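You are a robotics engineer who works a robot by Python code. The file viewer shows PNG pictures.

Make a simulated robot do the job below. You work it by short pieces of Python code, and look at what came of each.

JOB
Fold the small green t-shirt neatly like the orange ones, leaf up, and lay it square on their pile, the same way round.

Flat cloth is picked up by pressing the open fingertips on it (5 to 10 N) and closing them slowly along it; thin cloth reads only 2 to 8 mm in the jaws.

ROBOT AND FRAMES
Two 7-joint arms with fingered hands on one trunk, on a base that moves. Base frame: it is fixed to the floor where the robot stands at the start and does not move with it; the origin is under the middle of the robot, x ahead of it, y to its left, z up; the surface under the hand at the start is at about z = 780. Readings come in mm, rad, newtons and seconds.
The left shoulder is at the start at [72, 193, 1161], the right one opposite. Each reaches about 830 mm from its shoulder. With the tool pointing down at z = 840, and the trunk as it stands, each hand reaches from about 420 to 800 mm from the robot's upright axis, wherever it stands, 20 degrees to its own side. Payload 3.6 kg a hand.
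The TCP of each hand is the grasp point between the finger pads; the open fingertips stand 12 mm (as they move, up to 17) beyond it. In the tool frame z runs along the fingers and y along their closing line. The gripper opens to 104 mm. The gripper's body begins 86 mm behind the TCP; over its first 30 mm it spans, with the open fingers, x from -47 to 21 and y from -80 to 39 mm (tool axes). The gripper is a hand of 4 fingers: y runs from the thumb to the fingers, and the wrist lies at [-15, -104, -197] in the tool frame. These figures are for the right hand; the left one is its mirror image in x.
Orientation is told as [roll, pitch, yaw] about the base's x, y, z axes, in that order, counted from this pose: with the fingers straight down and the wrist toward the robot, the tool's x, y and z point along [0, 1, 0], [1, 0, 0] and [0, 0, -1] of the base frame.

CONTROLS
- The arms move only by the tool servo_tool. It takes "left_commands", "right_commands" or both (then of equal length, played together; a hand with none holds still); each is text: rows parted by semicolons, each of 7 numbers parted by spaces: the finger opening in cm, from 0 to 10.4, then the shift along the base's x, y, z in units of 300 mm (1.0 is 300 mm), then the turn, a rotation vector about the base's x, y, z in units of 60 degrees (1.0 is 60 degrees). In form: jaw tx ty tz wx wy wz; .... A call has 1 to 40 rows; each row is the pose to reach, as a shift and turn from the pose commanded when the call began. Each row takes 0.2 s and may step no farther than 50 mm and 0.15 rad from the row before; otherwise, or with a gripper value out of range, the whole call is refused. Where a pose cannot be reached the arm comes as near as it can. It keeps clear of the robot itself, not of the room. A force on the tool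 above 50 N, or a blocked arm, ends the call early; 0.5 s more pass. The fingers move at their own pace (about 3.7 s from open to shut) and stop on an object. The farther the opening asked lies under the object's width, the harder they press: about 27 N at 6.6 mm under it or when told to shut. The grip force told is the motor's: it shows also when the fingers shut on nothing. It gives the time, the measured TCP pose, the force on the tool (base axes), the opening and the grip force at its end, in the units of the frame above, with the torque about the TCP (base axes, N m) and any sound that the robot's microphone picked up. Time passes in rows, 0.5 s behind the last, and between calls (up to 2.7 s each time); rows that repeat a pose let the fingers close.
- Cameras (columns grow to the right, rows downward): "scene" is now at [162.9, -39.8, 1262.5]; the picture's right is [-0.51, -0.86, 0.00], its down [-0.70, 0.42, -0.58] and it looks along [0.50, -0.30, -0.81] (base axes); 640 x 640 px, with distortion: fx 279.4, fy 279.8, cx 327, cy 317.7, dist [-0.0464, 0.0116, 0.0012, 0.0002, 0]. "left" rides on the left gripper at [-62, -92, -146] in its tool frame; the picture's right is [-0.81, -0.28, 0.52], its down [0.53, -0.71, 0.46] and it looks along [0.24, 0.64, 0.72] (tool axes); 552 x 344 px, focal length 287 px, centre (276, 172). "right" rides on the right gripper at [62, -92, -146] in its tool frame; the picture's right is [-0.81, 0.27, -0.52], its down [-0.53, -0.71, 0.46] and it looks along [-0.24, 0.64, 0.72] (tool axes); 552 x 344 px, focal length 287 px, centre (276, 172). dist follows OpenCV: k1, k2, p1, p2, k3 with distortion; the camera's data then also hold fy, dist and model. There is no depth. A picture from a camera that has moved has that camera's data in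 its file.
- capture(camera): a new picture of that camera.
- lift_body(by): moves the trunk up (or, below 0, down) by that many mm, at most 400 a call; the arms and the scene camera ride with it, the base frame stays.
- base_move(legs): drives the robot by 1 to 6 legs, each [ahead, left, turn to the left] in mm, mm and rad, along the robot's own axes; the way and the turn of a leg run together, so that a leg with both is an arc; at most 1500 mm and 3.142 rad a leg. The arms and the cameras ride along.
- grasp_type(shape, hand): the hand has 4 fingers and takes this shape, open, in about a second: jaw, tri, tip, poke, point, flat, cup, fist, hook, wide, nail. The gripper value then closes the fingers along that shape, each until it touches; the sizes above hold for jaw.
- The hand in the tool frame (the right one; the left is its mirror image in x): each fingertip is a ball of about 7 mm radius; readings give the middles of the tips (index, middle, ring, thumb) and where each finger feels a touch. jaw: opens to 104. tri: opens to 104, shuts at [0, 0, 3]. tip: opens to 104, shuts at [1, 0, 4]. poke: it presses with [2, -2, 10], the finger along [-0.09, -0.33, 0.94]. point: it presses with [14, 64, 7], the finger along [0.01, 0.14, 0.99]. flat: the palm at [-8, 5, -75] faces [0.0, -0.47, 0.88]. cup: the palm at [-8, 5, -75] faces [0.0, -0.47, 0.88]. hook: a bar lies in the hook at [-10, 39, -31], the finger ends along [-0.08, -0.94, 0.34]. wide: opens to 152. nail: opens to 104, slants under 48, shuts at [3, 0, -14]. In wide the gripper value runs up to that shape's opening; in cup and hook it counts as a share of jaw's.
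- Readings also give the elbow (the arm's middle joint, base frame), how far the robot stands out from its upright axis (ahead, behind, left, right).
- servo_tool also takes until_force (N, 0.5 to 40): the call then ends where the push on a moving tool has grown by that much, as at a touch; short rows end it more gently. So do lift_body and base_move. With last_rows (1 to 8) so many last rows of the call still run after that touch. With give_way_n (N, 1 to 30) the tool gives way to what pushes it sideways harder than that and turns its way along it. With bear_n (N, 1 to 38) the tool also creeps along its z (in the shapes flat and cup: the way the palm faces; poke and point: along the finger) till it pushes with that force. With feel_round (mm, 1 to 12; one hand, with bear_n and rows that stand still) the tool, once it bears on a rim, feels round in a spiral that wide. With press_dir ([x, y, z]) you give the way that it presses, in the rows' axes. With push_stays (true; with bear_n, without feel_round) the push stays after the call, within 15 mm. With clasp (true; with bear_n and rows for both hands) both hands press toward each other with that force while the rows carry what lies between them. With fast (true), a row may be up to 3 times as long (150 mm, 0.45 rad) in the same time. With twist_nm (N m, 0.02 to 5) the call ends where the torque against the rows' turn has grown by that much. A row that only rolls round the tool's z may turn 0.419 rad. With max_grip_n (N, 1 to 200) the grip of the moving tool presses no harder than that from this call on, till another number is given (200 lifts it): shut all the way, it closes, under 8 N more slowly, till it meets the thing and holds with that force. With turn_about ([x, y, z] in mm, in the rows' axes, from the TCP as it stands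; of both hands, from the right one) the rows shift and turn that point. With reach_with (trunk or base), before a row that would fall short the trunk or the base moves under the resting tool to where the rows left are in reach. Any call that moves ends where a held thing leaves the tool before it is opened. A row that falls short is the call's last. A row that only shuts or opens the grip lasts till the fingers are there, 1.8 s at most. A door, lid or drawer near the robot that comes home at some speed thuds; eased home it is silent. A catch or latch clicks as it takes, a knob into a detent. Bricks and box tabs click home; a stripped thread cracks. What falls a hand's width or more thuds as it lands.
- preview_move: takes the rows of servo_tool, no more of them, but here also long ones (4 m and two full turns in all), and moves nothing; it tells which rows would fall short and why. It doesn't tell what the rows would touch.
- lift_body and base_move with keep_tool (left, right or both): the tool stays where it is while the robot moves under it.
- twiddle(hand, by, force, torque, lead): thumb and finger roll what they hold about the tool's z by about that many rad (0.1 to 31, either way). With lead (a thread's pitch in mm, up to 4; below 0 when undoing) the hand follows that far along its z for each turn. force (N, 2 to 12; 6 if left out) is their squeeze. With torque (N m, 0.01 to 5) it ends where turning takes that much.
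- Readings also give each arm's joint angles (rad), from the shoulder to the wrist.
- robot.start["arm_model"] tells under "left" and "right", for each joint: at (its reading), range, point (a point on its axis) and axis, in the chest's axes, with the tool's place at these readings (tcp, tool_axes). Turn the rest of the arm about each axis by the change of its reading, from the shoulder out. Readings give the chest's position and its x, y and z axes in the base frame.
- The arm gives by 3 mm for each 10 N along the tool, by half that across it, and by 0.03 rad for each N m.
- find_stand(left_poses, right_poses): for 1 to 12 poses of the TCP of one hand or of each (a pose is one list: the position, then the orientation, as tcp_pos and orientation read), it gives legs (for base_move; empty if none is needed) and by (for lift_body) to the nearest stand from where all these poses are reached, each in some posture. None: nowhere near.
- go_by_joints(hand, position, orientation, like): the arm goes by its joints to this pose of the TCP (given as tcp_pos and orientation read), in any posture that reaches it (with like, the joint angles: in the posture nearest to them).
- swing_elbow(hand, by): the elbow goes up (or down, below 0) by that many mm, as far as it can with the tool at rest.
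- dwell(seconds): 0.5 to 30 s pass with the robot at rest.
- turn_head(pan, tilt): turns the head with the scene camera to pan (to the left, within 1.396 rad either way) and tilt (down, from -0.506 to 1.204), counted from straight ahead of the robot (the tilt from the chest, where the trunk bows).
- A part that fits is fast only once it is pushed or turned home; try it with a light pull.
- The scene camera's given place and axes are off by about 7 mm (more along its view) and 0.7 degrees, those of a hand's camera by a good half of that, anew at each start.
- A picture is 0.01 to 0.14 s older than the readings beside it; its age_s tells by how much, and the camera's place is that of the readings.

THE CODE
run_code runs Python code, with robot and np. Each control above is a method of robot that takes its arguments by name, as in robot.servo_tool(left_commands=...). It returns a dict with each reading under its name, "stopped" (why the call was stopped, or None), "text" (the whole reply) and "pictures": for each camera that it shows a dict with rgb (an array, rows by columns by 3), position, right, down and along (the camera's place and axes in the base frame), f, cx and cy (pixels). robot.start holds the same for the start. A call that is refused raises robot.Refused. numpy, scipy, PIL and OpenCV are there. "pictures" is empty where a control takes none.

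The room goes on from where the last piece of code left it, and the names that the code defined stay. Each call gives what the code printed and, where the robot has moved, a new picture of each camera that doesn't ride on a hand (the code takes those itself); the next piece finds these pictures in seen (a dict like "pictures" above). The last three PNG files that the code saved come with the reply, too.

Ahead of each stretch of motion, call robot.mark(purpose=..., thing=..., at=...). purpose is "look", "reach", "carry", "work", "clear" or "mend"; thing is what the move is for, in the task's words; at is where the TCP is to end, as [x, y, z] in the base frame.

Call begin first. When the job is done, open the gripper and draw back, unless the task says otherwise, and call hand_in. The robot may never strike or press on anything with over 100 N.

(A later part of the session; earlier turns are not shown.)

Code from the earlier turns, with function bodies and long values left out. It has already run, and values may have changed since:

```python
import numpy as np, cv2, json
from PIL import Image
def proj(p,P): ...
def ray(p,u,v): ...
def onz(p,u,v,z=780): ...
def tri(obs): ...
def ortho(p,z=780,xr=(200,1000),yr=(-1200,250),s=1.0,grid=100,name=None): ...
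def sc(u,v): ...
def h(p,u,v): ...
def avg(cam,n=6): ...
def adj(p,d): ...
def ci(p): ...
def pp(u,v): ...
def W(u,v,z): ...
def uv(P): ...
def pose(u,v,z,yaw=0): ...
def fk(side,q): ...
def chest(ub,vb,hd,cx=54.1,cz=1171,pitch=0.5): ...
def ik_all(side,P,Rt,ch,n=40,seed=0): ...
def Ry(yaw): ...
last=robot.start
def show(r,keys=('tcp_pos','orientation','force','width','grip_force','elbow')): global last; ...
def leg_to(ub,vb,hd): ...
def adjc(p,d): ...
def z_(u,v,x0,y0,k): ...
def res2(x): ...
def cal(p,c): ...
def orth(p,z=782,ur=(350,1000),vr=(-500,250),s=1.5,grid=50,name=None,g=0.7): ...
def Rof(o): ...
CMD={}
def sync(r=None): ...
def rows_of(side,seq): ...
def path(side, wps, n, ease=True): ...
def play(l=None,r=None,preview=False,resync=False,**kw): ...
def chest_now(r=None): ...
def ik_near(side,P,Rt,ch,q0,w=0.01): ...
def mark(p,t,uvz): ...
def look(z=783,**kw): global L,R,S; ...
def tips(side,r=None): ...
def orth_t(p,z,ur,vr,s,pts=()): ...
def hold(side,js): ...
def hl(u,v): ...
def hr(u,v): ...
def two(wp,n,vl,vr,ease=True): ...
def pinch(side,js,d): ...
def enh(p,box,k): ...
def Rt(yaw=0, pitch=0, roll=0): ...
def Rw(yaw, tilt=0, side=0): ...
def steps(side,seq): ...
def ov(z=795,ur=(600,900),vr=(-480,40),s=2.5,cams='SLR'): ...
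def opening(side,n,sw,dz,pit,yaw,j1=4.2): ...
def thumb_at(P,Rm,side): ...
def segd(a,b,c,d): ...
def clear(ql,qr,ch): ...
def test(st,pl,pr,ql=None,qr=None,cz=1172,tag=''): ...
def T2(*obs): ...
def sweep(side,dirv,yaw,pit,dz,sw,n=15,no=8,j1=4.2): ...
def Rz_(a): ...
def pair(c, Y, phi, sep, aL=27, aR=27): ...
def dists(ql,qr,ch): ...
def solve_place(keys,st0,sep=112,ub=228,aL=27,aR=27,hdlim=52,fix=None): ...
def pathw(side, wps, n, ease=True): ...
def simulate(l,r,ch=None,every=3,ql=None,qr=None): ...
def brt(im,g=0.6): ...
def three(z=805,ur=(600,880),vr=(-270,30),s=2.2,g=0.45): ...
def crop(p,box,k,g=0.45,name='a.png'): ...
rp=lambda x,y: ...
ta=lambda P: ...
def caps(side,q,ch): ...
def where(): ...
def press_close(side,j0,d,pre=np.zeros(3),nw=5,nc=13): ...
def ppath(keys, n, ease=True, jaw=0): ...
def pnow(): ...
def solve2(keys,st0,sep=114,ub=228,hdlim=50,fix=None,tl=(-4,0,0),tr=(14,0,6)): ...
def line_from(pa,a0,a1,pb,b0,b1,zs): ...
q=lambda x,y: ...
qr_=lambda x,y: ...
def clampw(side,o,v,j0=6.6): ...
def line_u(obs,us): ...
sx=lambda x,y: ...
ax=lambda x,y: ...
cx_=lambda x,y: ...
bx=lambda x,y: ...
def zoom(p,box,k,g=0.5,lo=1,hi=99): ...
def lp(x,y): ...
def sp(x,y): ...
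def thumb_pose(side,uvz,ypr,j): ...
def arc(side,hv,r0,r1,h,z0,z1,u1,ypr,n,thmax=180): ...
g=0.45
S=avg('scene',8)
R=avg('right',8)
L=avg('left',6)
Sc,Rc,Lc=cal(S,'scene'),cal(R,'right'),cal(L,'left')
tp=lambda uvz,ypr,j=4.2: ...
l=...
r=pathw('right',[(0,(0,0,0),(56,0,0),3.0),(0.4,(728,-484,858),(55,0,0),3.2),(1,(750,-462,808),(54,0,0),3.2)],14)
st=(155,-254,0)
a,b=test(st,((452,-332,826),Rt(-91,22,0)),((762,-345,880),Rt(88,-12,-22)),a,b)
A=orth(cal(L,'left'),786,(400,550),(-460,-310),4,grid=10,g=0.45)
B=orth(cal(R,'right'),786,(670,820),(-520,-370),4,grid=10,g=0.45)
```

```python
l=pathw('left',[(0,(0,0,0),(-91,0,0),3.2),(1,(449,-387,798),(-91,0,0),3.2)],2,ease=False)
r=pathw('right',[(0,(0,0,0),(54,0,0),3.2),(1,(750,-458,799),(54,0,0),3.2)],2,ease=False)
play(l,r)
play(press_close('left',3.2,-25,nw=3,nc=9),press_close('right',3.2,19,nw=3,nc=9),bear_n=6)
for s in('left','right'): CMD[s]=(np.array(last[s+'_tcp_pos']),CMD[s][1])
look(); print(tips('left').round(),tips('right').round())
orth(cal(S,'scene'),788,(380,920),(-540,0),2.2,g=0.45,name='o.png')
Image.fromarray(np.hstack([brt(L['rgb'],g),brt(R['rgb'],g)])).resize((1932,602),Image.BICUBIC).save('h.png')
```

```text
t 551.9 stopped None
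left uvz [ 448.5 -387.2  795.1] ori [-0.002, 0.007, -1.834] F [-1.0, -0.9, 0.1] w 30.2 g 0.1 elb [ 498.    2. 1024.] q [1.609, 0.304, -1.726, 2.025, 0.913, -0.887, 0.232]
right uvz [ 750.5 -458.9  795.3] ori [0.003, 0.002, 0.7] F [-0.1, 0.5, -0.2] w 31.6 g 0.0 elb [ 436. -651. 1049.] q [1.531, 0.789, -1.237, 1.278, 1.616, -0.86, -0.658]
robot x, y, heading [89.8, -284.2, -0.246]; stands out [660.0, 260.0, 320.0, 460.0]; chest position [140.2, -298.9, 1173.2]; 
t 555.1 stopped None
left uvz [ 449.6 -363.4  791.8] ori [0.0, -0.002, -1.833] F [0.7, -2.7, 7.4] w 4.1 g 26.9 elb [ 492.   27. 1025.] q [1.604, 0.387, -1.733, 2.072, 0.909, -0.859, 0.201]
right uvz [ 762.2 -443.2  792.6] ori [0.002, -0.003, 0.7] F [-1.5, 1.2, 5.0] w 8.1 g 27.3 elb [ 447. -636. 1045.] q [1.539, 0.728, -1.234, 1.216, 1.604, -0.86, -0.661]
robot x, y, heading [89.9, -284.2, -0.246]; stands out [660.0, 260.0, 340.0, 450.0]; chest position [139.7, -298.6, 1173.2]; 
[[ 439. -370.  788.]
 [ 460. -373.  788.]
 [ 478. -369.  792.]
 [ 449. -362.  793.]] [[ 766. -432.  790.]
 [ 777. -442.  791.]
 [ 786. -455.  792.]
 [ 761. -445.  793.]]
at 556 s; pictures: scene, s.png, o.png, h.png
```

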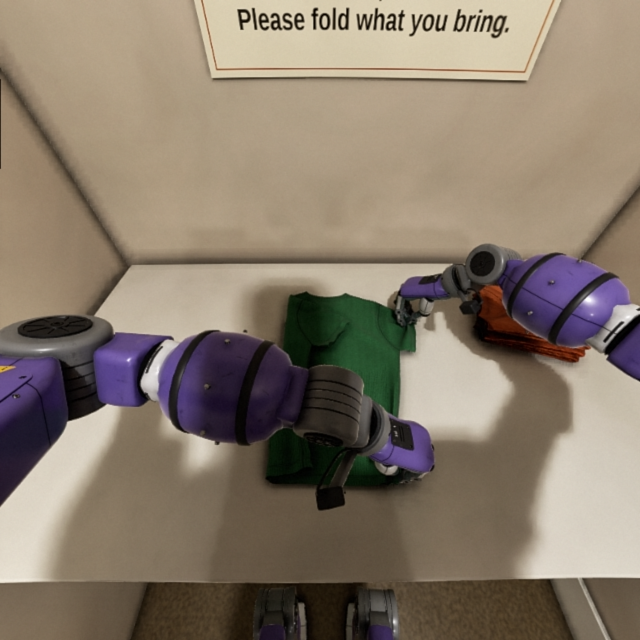

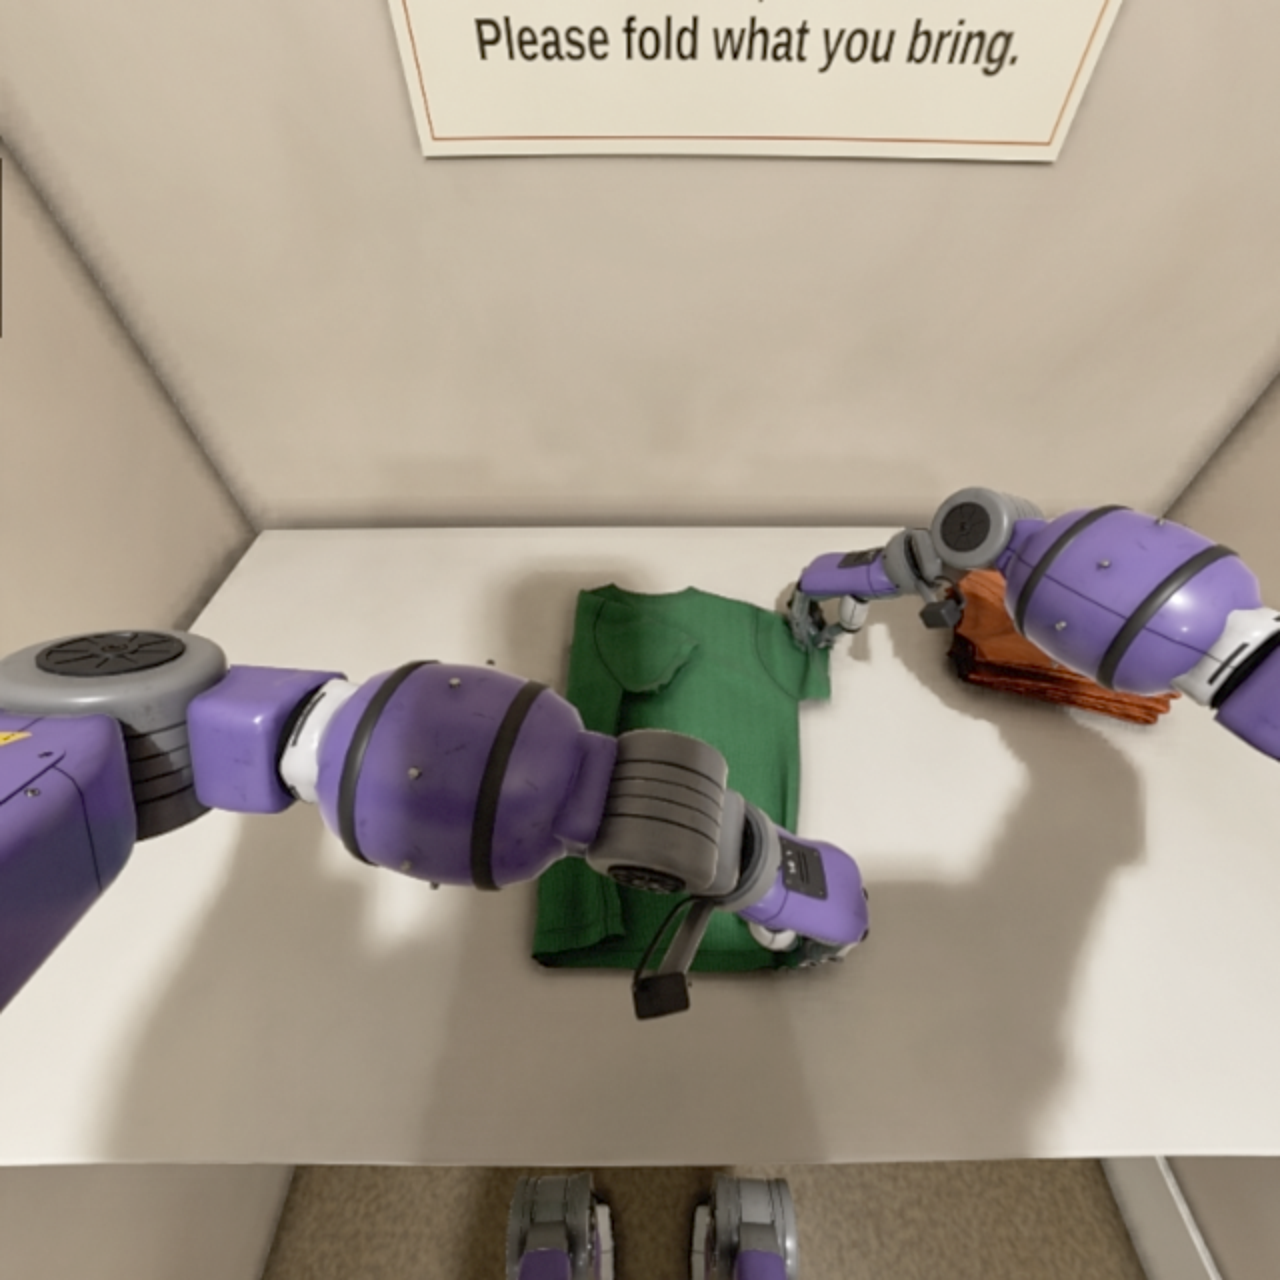

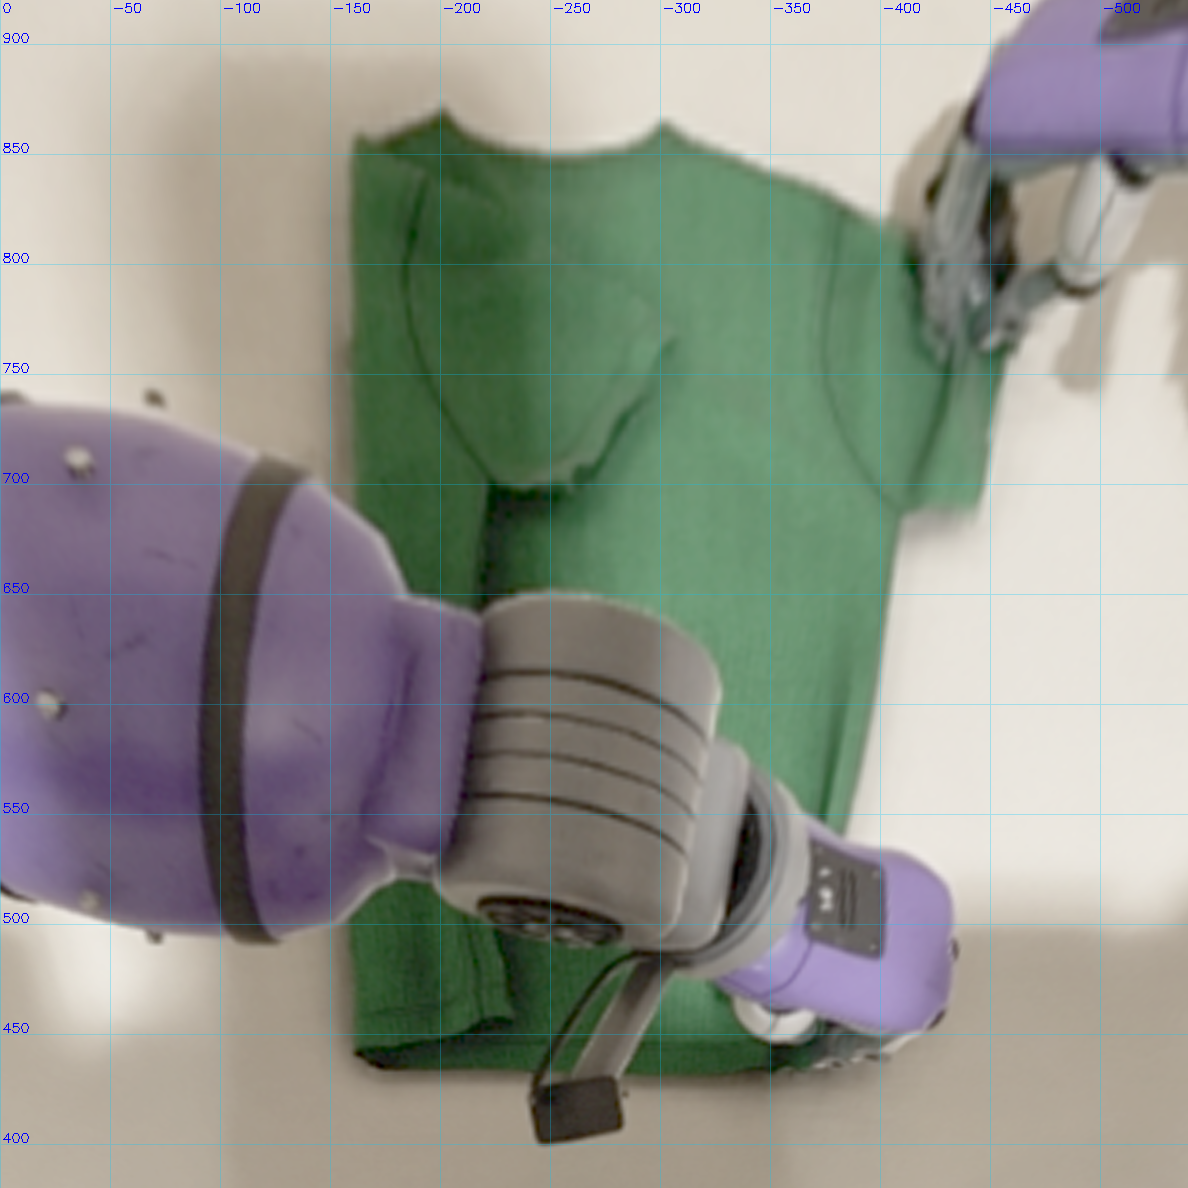

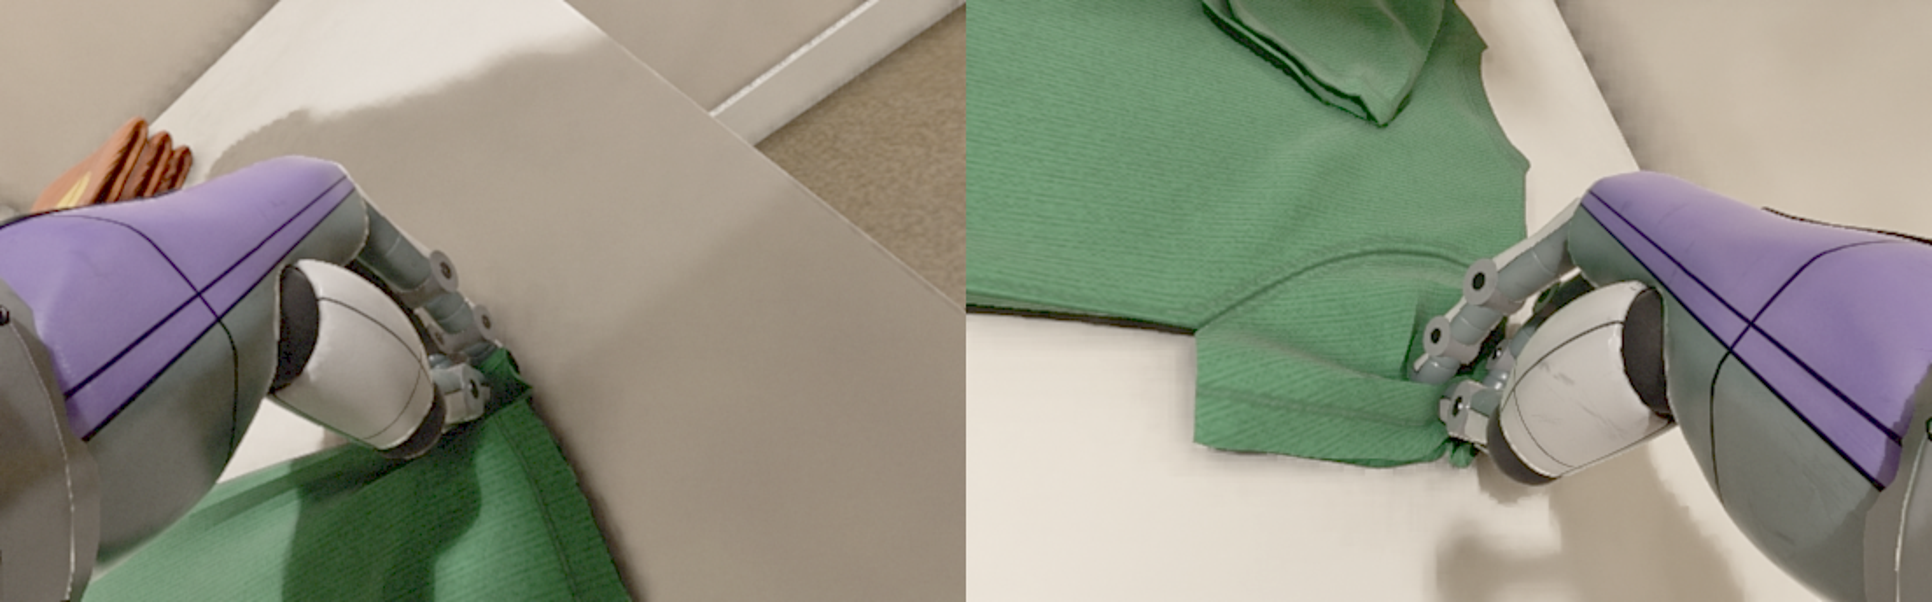

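```python
r=arc('right',-348,-95,-89,70,793,828,768,[(54,0,0),(86,-12,-22),(115,-30,-12)],22)
l=arc('left',-329,-34.4,-33,26,792,815,452,[(-91,0,0),(-92,22,0),(-93,44,0)],22)
print(uv(r[0][0]),uv(r[-1][0]),uv(l[0][0]),uv(l[-1][0]))
print(steps('left',l),steps('right',r)); simulate(l,r)
```

```text
[ 762.387 -442.69   799.164] [ 768. -259.  828.] [ 449.674 -363.288  794.497] [ 452. -296.  815.]
(np.float64(6.364608166580994), 0.043606081073978245) (np.float64(17.129054415821845), 0.0767567442461195)
0 0.0 [ 1.6  0.4 -1.7  2.1  0.9 -0.8  0.2] 0.0 [ 1.6  0.7 -1.2  1.3  1.6 -0.9 -0.7] arm-arm 179 palm/cam vl 86 vr -693 umax 816 zmin 898
3 0.0 [ 1.6  0.5 -1.7  2.1  0.9 -0.8  0.2] 0.0 [ 1.6  0.8 -1.3  1.4  1.5 -0.9 -0.7] arm-arm 176 palm/cam vl 105 vr -698 umax 815 zmin 903
6 0.0 [ 1.6  0.6 -1.7  2.2  0.9 -0.6  0.1] 0.0 [ 1.7  0.7 -1.3  1.5  1.4 -0.9 -0.7] arm-arm 176 palm/cam vl 134 vr -694 umax 812 zmin 905
9 0.0 [ 1.6  0.7 -1.7  2.2  1.  -0.4 -0. ] 0.0 [ 1.7  0.6 -1.3  1.5  1.4 -1.  -0.8] arm-arm 179 palm/cam vl 166 vr -670 umax 809 zmin 900
12 0.0 [ 1.7  0.8 -2.   2.2  1.2 -0.1 -0.2] 0.0 [ 1.8  0.5 -1.4  1.4  1.4 -1.1 -0.9] arm-arm 187 palm/cam vl 186 vr -629 umax 806 zmin 887
15 0.0 [ 1.3  0.9 -1.5  2.1  2.  -0.3 -1.2] 0.0 [ 1.8  0.3 -1.4  1.3  1.4 -1.1 -1.1] arm-arm 194 palm/cam vl 211 vr -583 umax 802 zmin 866
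18 0.0 [ 1.1  0.9 -1.3  2.   2.2 -0.4 -1.5] 0.0 [ 1.8  0.2 -1.5  1.1  1.4 -1.2 -1.2] arm-arm 192 fing/fore vl 212 vr -542 umax 800 zmin 844
21 0.0 [ 0.9  0.8 -1.2  2.   2.3 -0.5 -1.7] 0.0 [ 1.8  0.1 -1.5  1.   1.4 -1.3 -1.3] arm-arm 185 fing/fore vl 207 vr -512 umax 799 zmin 828
at 556 s; pictures: none, as the robot has not moved
```

```python
pv=robot.preview_move(left_commands=rows_of('left',l),right_commands=rows_of('right',r))['text']; print(pv[:200])
if pv.startswith('every row'):
    mark('work','right side of the green t-shirt',uv(r[-1][0]))
    play(l,r); look()
    orth(cal(S,'scene'),792,(380,920),(-540,0),2.2,g=0.45,name='o.png')
    Image.fromarray(np.hstack([brt(L['rgb'],g),brt(R['rgb'],g)])).resize((1932,602),Image.BICUBIC).save('h.png')
```

```text
every row is in reach
left fingertips at the last pose, as now bent (base frame): [[356.0, -399.0, 814.0], [375.0, -406.0, 814.0], [393.0, -405.0, 813.0], [368.0, -394.0, 811.0]]
right fingertips at t
t 561.1 stopped None
left uvz [ 451.3 -294.5  811.6] ori [0.0, -0.761, -1.867] F [-1.1, -0.7, -0.4] w 0.0 g 27.5 elb [ 463.  125. 1083.] q [1.82, 0.714, -2.334, 1.981, 0.85, 0.539, 0.026]
right uvz [ 767.6 -259.8  824.6] ori [-0.211, 0.529, 1.761] F [-0.3, 0.1, -1.0] w 0.0 g 26.9 elb [ 528. -458. 1086.] q [1.81, 0.119, -1.497, 0.958, 1.386, -1.253, -1.29]
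robot x, y, heading [89.8, -284.2, -0.246]; stands out [650.0, 260.0, 460.0, 270.0]; chest position [140.1, -299.0, 1173.3];
at 561 s; pictures: scene, s.png, o.png, h.png
```

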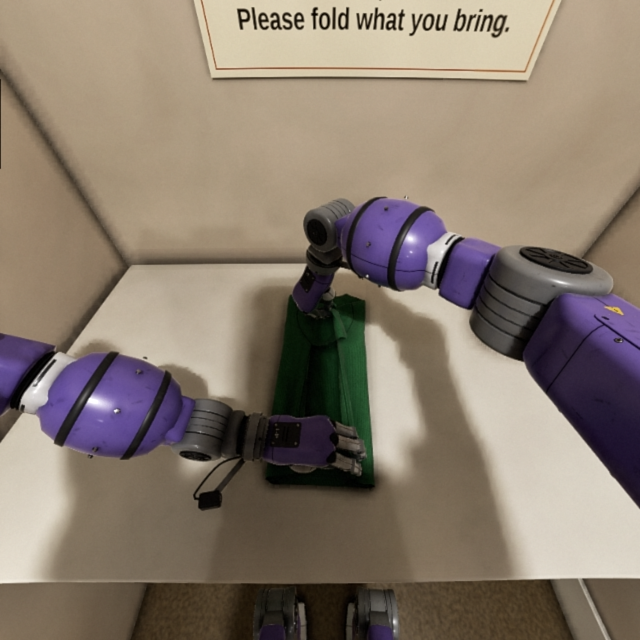

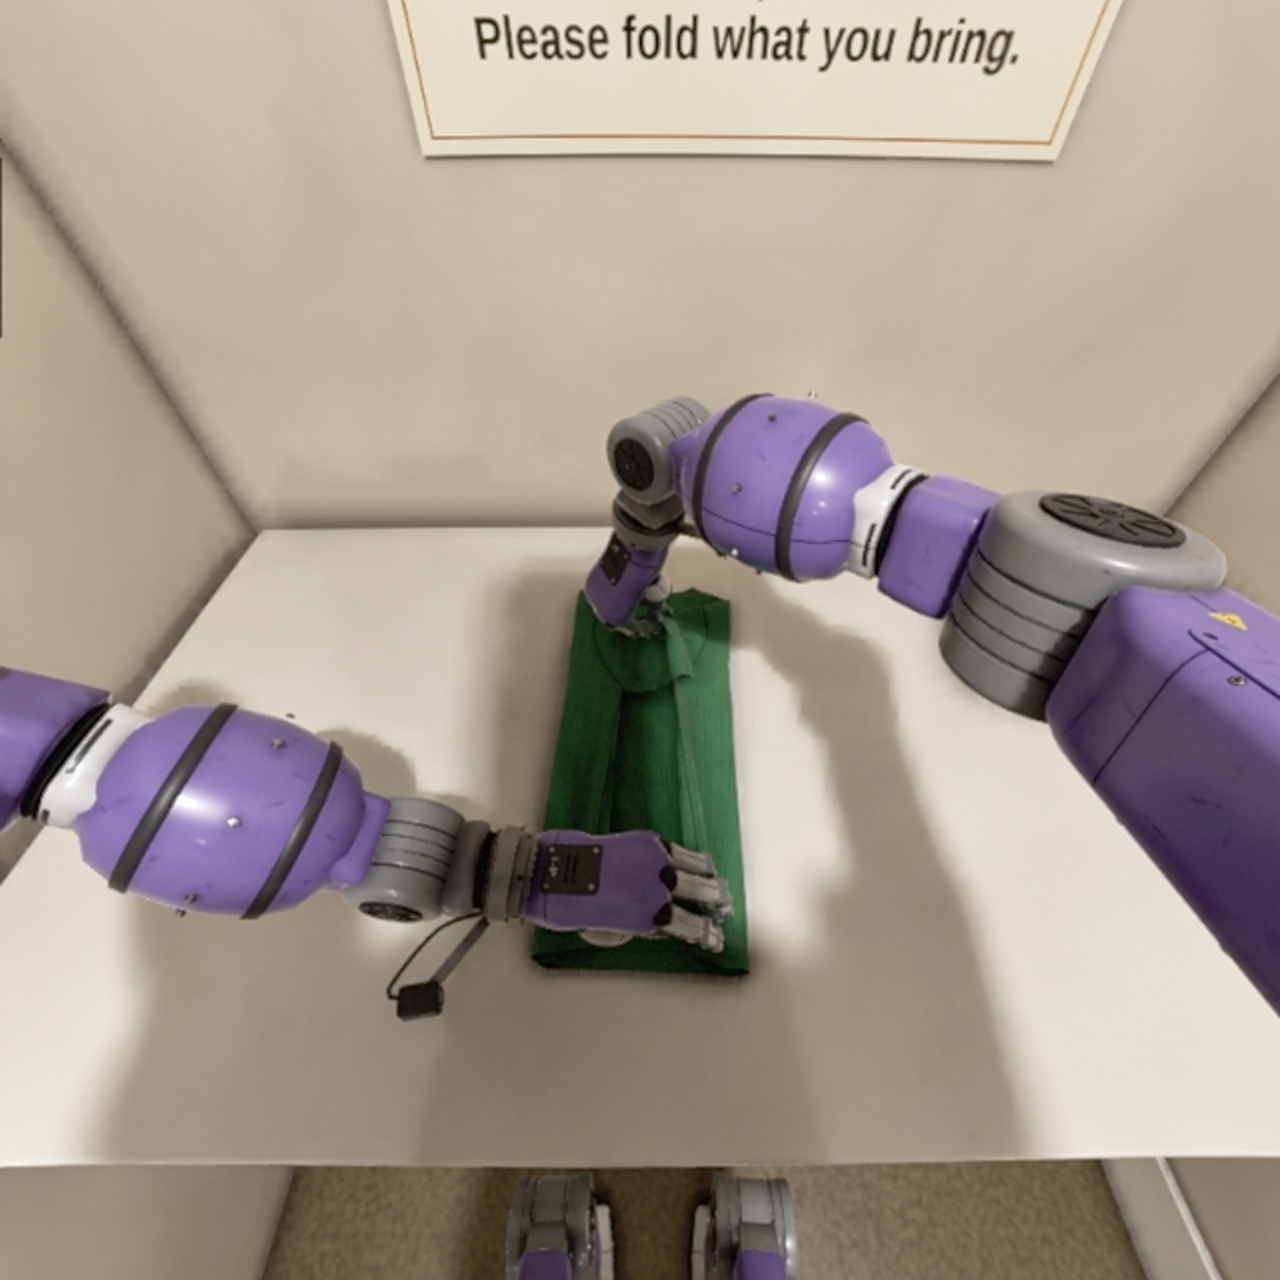

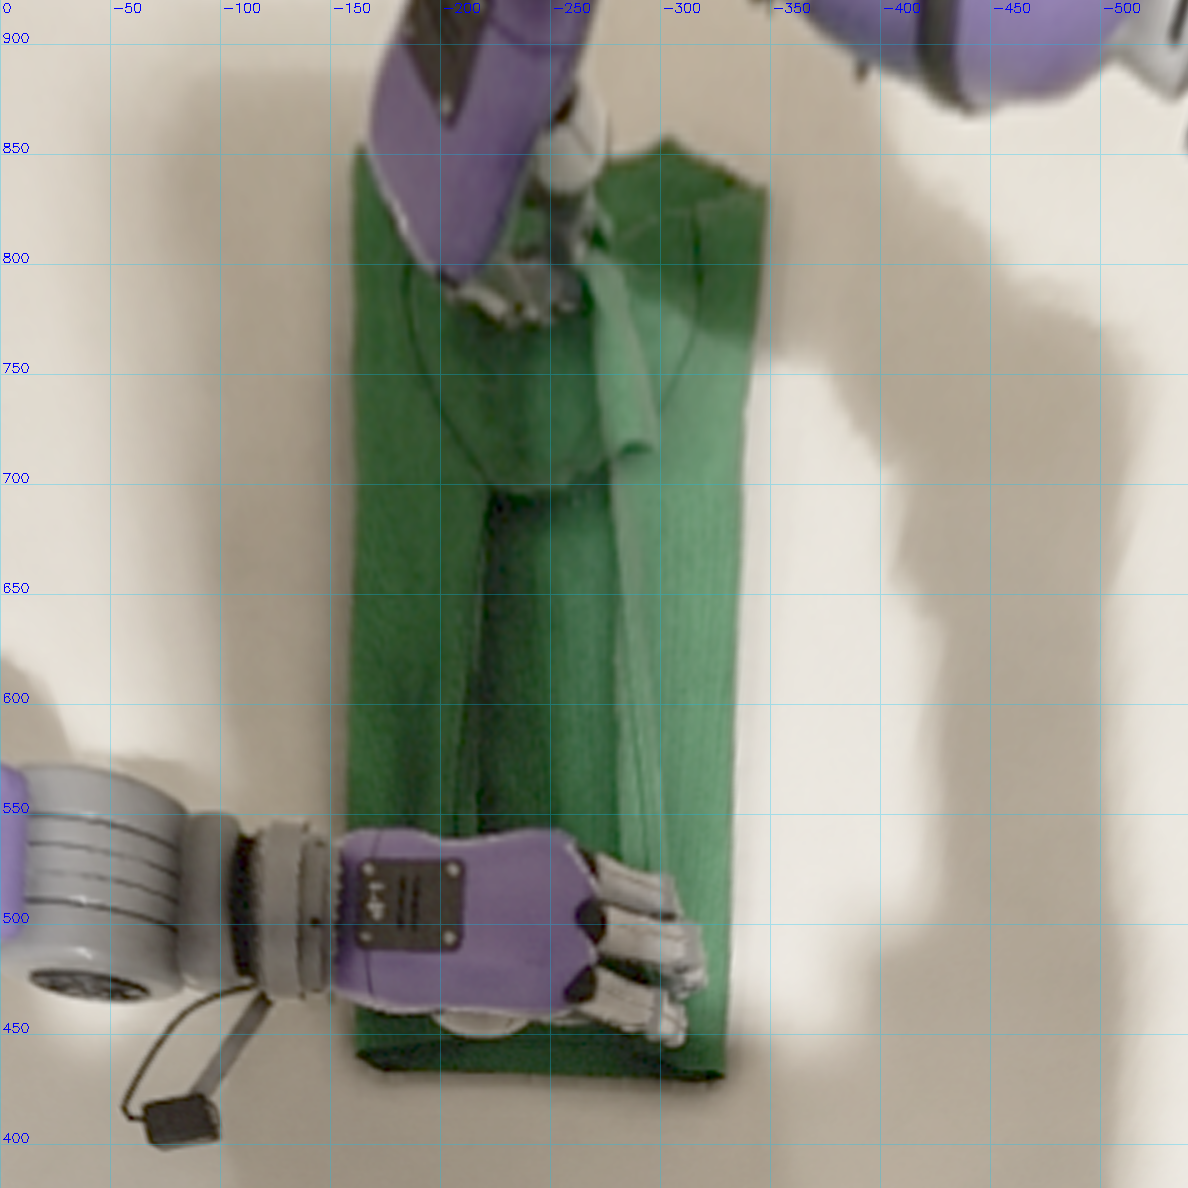

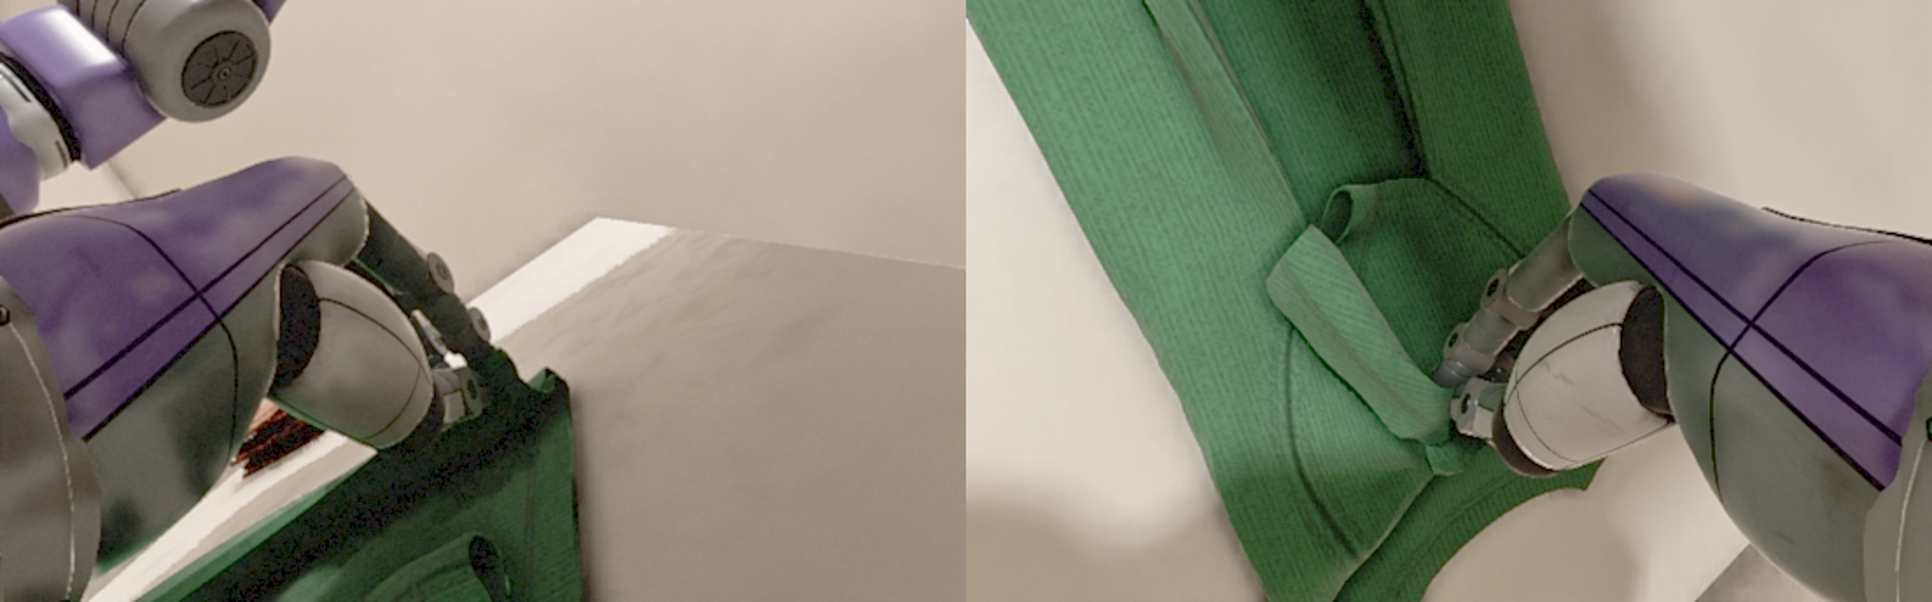

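```python
l=pathw('left',[(0,(0,0,0),(-93,44,0),0.4),(0.3,(452,-302,822),(-93,40,0),2.8),(0.5,(452,-286,834),(-92,32,0),3.8),(0.7,(458,-262,858),(-88,24,0),4.0),(1,(480,-215,880),(-78,14,0),4.0)],20,ease=False)
tpr=lambda uvz,ypr,j=4.2: (thumb_pose('right',uvz,ypr,j),ypr,j)
r=hold('right',[0]*9)+pathw('right',[(0,(0,0,0),(115,-30,-12),0.4),(0.6,(760,-238,829),(108,-12,-14),3.4),(1,*tpr((758,-285,846),(102,6,-14),4.2))],11,ease=False)
print(steps('left',l),steps('right',r)); simulate(l,r)
mark('clear','right side of the green t-shirt',uv(r[-1][0]))
play(l,r); look()
orth(cal(S,'scene'),798,(380,920),(-540,0),2.2,g=0.45,name='o.png')
Image.fromarray(np.hstack([brt(L['rgb'],g),brt(R['rgb'],g)])).resize((1932,602),Image.BICUBIC).save('h.png')
Sc,Rc,Lc=cal(S,'scene'),cal(R,'right'),cal(L,'left')
Image.fromarray(np.hstack([orth(p,812,(650,860),(-370,-180),3.5,grid=20,g=0.45) for p in(Sc,Rc)])).save('a.png')
```

```text
(np.float64(10.29905810342362), 0.04375888380114845) (np.float64(10.354591572106743), 0.0834628964470837)
0 0.0 [ 1.8  0.7 -2.3  2.   0.9  0.5  0. ] 0.0 [ 1.8  0.1 -1.5  1.   1.4 -1.3 -1.3] arm-arm 183 fing/fore vl 178 vr -512 umax 799 zmin 829
3 0.0 [ 1.8  0.7 -2.3  2.   0.9  0.5  0. ] 0.0 [ 1.8  0.1 -1.5  1.   1.4 -1.3 -1.3] arm-arm 178 fing/fore vl 179 vr -512 umax 799 zmin 837
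6 0.0 [ 1.9  0.7 -2.3  2.1  0.9  0.4  0. ] 0.0 [ 1.8  0.1 -1.5  1.   1.4 -1.3 -1.3] arm-arm 171 palm/fore vl 182 vr -512 umax 799 zmin 852
9 0.0 [ 1.9  0.8 -2.3  2.2  1.   0.2  0. ] 0.0 [ 1.8  0.1 -1.5  1.   1.4 -1.2 -1.3] arm-arm 165 palm/fore vl 196 vr -512 umax 798 zmin 878
12 0.0 [ 2.   0.9 -2.2  2.3  1.  -0.   0. ] 0.0 [ 1.8  0.1 -1.4  1.   1.5 -1.2 -1.3] arm-arm 160 fing/fore vl 216 vr -522 umax 800 zmin 911
15 0.0 [ 2.   1.  -2.1  2.4  1.  -0.2  0.1] 0.0 [ 1.7  0.2 -1.3  1.   1.6 -1.1 -1.3] arm-arm 166 fing/fore vl 234 vr -544 umax 803 zmin 938
18 0.0 [ 2.1  1.  -2.1  2.4  1.  -0.3  0.2] 0.0 [ 1.7  0.3 -1.2  1.1  1.7 -1.1 -1.3] arm-arm 185 fing/palm vl 247 vr -581 umax 802 zmin 947
19 0.0 [ 2.1  1.1 -2.1  2.4  1.  -0.4  0.2] 0.0 [ 1.6  0.4 -1.2  1.1  1.7 -1.1 -1.4] arm-arm 182 fing/palm vl 251 vr -595 umax 800 zmin 948
t 565.6 stopped None
left uvz [ 478.6 -213.6  876.9] ori [0.0, -0.243, -1.607] F [-1.3, -0.6, -0.3] w 37.1 g 0.0 elb [ 403.  194. 1157.] q [2.117, 1.049, -2.155, 2.423, 0.97, -0.323, 0.23]
right uvz [ 751.2 -258.5  849.5] ori [-0.248, -0.1, 1.538] F [-0.1, 0.8, -0.1] w 40.9 g 0.1 elb [ 500. -541. 1045.] q [1.621, 0.384, -1.182, 1.124, 1.747, -1.084, -1.358]
robot x, y, heading [89.8, -284.3, -0.246]; stands out [640.0, 260.0, 520.0, 360.0]; chest position [139.8, -299.0, 1173.9];
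at 566 s; pictures: scene, o.png, h.png, a.png
```

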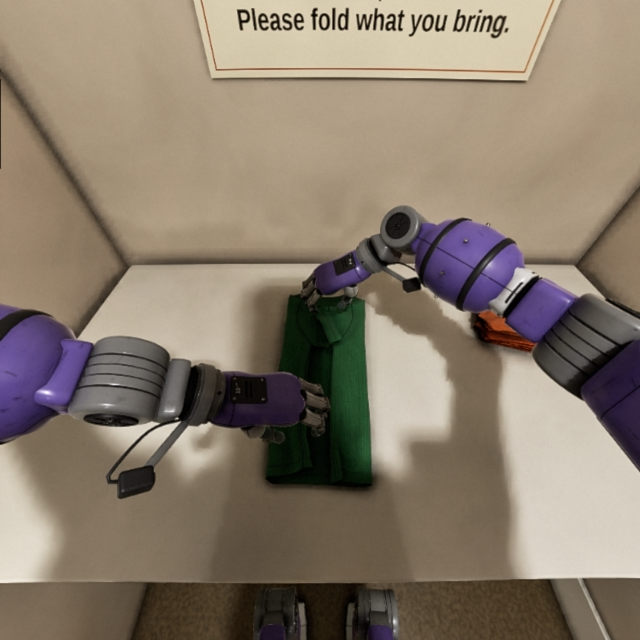

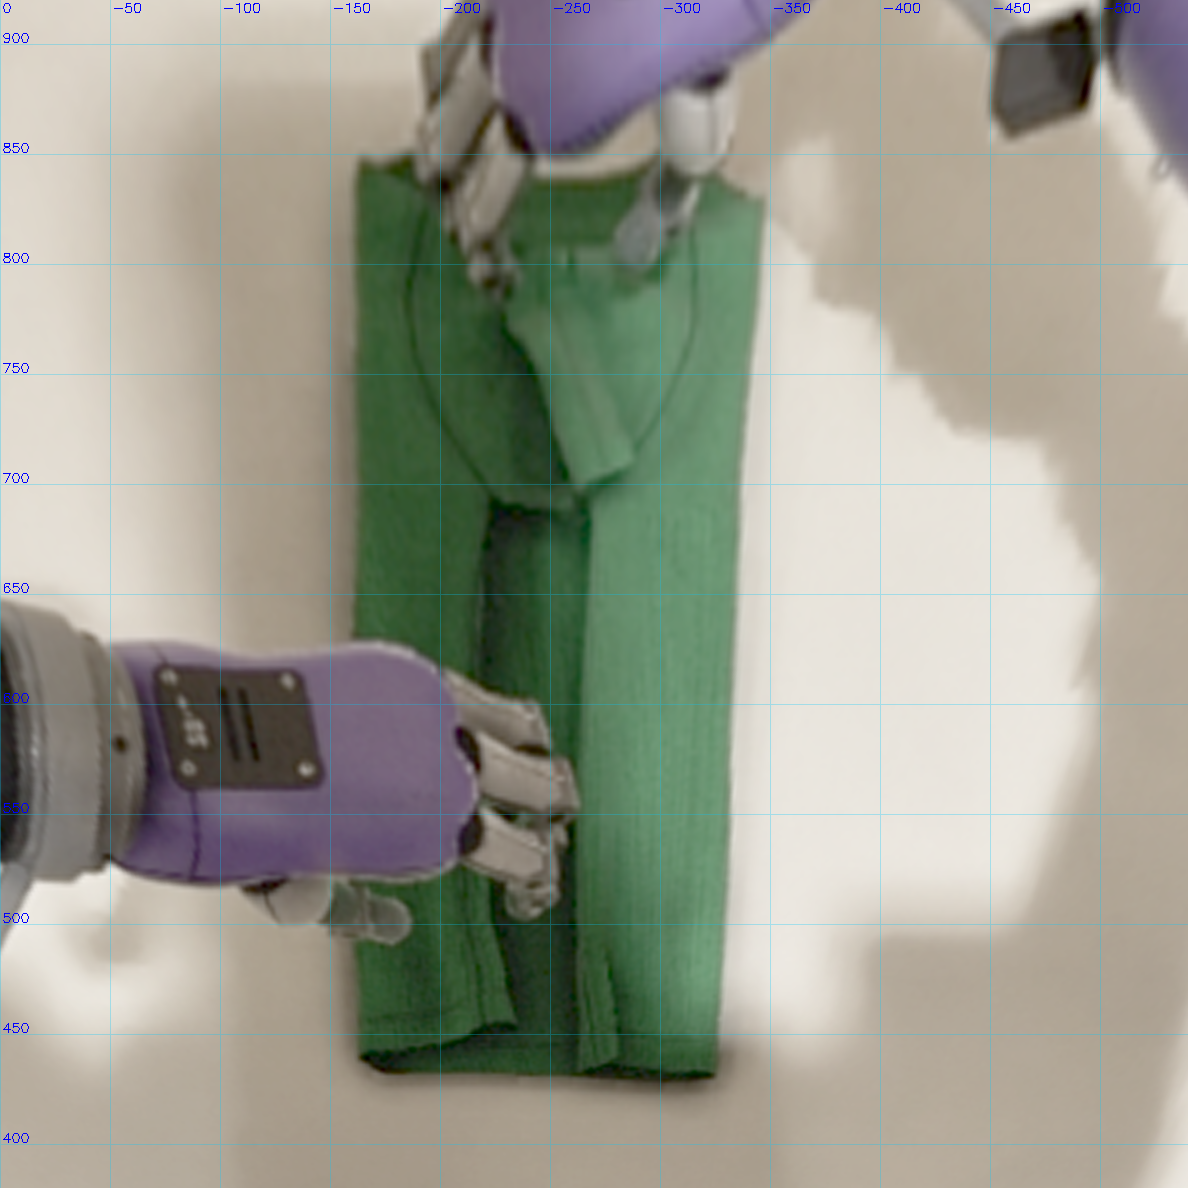

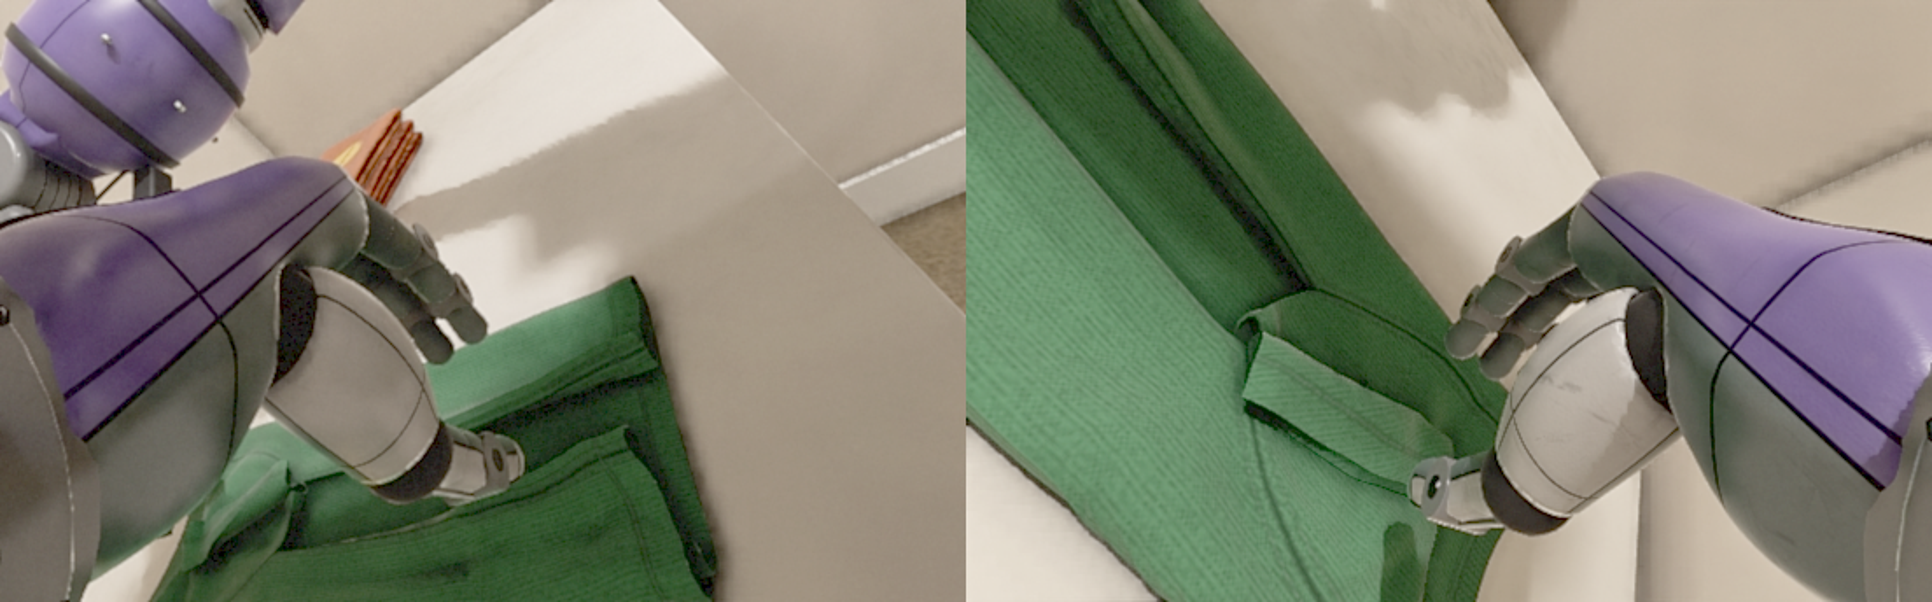

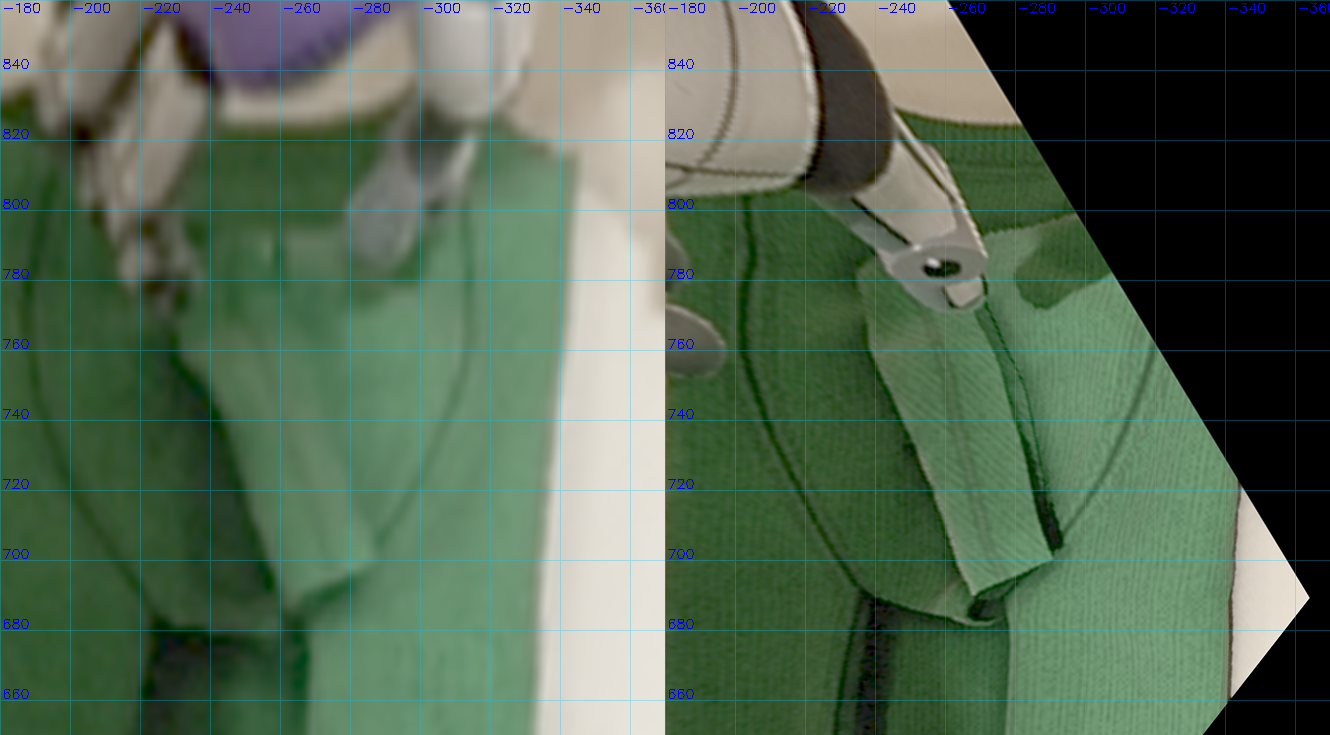

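```python
r=pathw('right',[(0,(0,0,0),(102,6,-14),4.2),(0.16,*tpr((755,-301,822),(102,14,-14))),(0.27,*tpr((754,-300,804.5),(102,15,-14))),(0.55,*tpr((740,-258,807),(102,15,-14))),(0.83,*tpr((722,-208,807),(100,14,-14))),(1,*tpr((716,-205,835),(94,10,-12)))],18,ease=False)
l=pathw('left',[(0,(0,0,0),(-78,14,0),4.0),(0.5,(540,-130,892),(-55,8,0),4.0),(1,(620,-60,895),(-34,2,0),4.0)],18)
print(steps('left',l),steps('right',r)); a,b=simulate(l,r,every=2)
for st in [(155,-254,0)]:
    for toe in(15,20,25):
        pl,pr=pair((835,-254,795),-2,0,146,toe,toe); test(st,pl,pr,a,b,tag=f'toe {toe}')
```

```text
(np.float64(14.352634984502291), 0.055384883484444494) (np.float64(13.09773950156063), 0.06624392566805556)
0 0.0 [ 2.1  1.1 -2.1  2.4  1.  -0.3  0.3] 0.0 [ 1.6  0.4 -1.1  1.1  1.8 -1.1 -1.4] arm-arm 181 fing/palm vl 253 vr -602 umax 801 zmin 936
2 0.0 [ 2.1  1.1 -2.1  2.4  1.  -0.4  0.3] 0.0 [ 1.5  0.4 -1.1  1.   1.9 -1.1 -1.5] arm-arm 177 fing/palm vl 262 vr -604 umax 802 zmin 913
4 0.0 [ 2.2  1.2 -2.1  2.4  1.  -0.4  0.3] 0.0 [ 1.5  0.4 -1.1  1.   1.9 -1.1 -1.6] arm-arm 170 fing/palm vl 270 vr -599 umax 802 zmin 896
6 0.0 [ 2.2  1.2 -2.1  2.4  1.  -0.5  0.4] 0.0 [ 1.5  0.4 -1.1  1.   1.9 -1.1 -1.6] arm-arm 156 fing/fing vl 277 vr -597 umax 797 zmin 896
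8 0.0 [ 2.2  1.3 -2.1  2.4  1.  -0.5  0.4] 0.0 [ 1.5  0.4 -1.1  1.1  1.9 -1.  -1.5] arm-arm 134 fing/fing vl 281 vr -591 umax 791 zmin 898
10 0.0 [ 2.2  1.3 -2.1  2.4  1.  -0.6  0.5] 0.0 [ 1.5  0.3 -1.1  1.1  1.8 -1.  -1.5] arm-arm 111 fing/fing vl 282 vr -584 umax 783 zmin 898
12 0.0 [ 2.2  1.3 -2.1  2.3  1.  -0.6  0.5] 0.0 [ 1.5  0.3 -1.2  1.1  1.8 -0.9 -1.4] arm-arm 86 fing/fing vl 282 vr -576 umax 773 zmin 898
14 0.0 [ 2.2  1.3 -2.1  2.3  1.  -0.6  0.5] 0.0 [ 1.5  0.3 -1.2  1.2  1.7 -0.9 -1.3] arm-arm 69 fing/fing vl 280 vr -573 umax 764 zmin 899
16 0.0 [ 2.2  1.2 -2.1  2.2  1.1 -0.7  0.6] 0.0 [ 1.5  0.3 -1.2  1.3  1.6 -0.9 -1.1] arm-arm 62 fing/fing vl 278 vr -578 umax 756 zmin 918
17 0.0 [ 2.2  1.2 -2.1  2.2  1.1 -0.7  0.6] 0.0 [ 1.6  0.3 -1.3  1.3  1.6 -0.9 -1. ] arm-arm 60 fing/fing vl 277 vr -580 umax 753 zmin 933
toe 15 (155, -254, 0) L 0.0 [ 1.9  0.3 -1.9  1.1  1.2 -0.6  0.7] [ 525.   17. 1107.] R 0.0 [ 1.5  0.3 -1.1  1.1  0.7 -1.   0.5] [ 490. -520. 1010.] arm-arm 40 cam/cam vl 72 vr -575 umax 895 zmin 900
toe 20 (155, -254, 0) L 0.0 [ 1.9  0.3 -1.9  1.   1.3 -0.6  0.5] [ 524.   19. 1105.] R 0.0 [ 1.5  0.3 -1.1  1.1  0.8 -0.9  0.4] [ 492. -525. 1015.] arm-arm 61 cam/cam vl 74 vr -580 umax 895 zmin 900
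toe 25 (155, -254, 0) L 0.0 [ 1.9  0.4 -1.9  1.   1.4 -0.6  0.3] [ 523.   21. 1100.] R 0.0 [ 1.5  0.3 -1.1  1.1  0.9 -0.9  0.3] [ 494. -528. 1021.] arm-arm 82 cam/cam vl 76 vr -583 umax 895 zmin 900
at 566 s; pictures: none, as the robot has not moved
```

```python
mark('work','right sleeve of the green t-shirt',uv(r[-1][0]))
play(None,r); look()
orth(cal(S,'scene'),798,(380,920),(-540,0),2.2,g=0.45,name='o.png')
Image.fromarray(np.hstack([brt(L['rgb'],g),brt(R['rgb'],g)])).resize((1932,602),Image.BICUBIC).save('h.png')
```

```text
t 569.6 stopped None
left uvz [ 478.5 -213.7  876.7] ori [0.0, -0.243, -1.607] F [-1.4, -0.7, -0.2] w 37.1 g 0.0 elb [ 403.  194. 1156.] q [2.121, 1.049, -2.155, 2.424, 0.974, -0.325, 0.23]
right uvz [ 712.7 -177.5  839.9] ori [-0.211, -0.173, 1.4] F [0.1, 0.9, -0.2] w 40.9 g 0.1 elb [ 498. -526. 1029.] q [1.581, 0.337, -1.267, 1.312, 1.599, -0.862, -0.981]
robot x, y, heading [89.8, -284.2, -0.246]; stands out [600.0, 260.0, 520.0, 340.0]; chest position [140.2, -298.8, 1172.8];
at 570 s; pictures: scene, s.png, o.png, h.png
```

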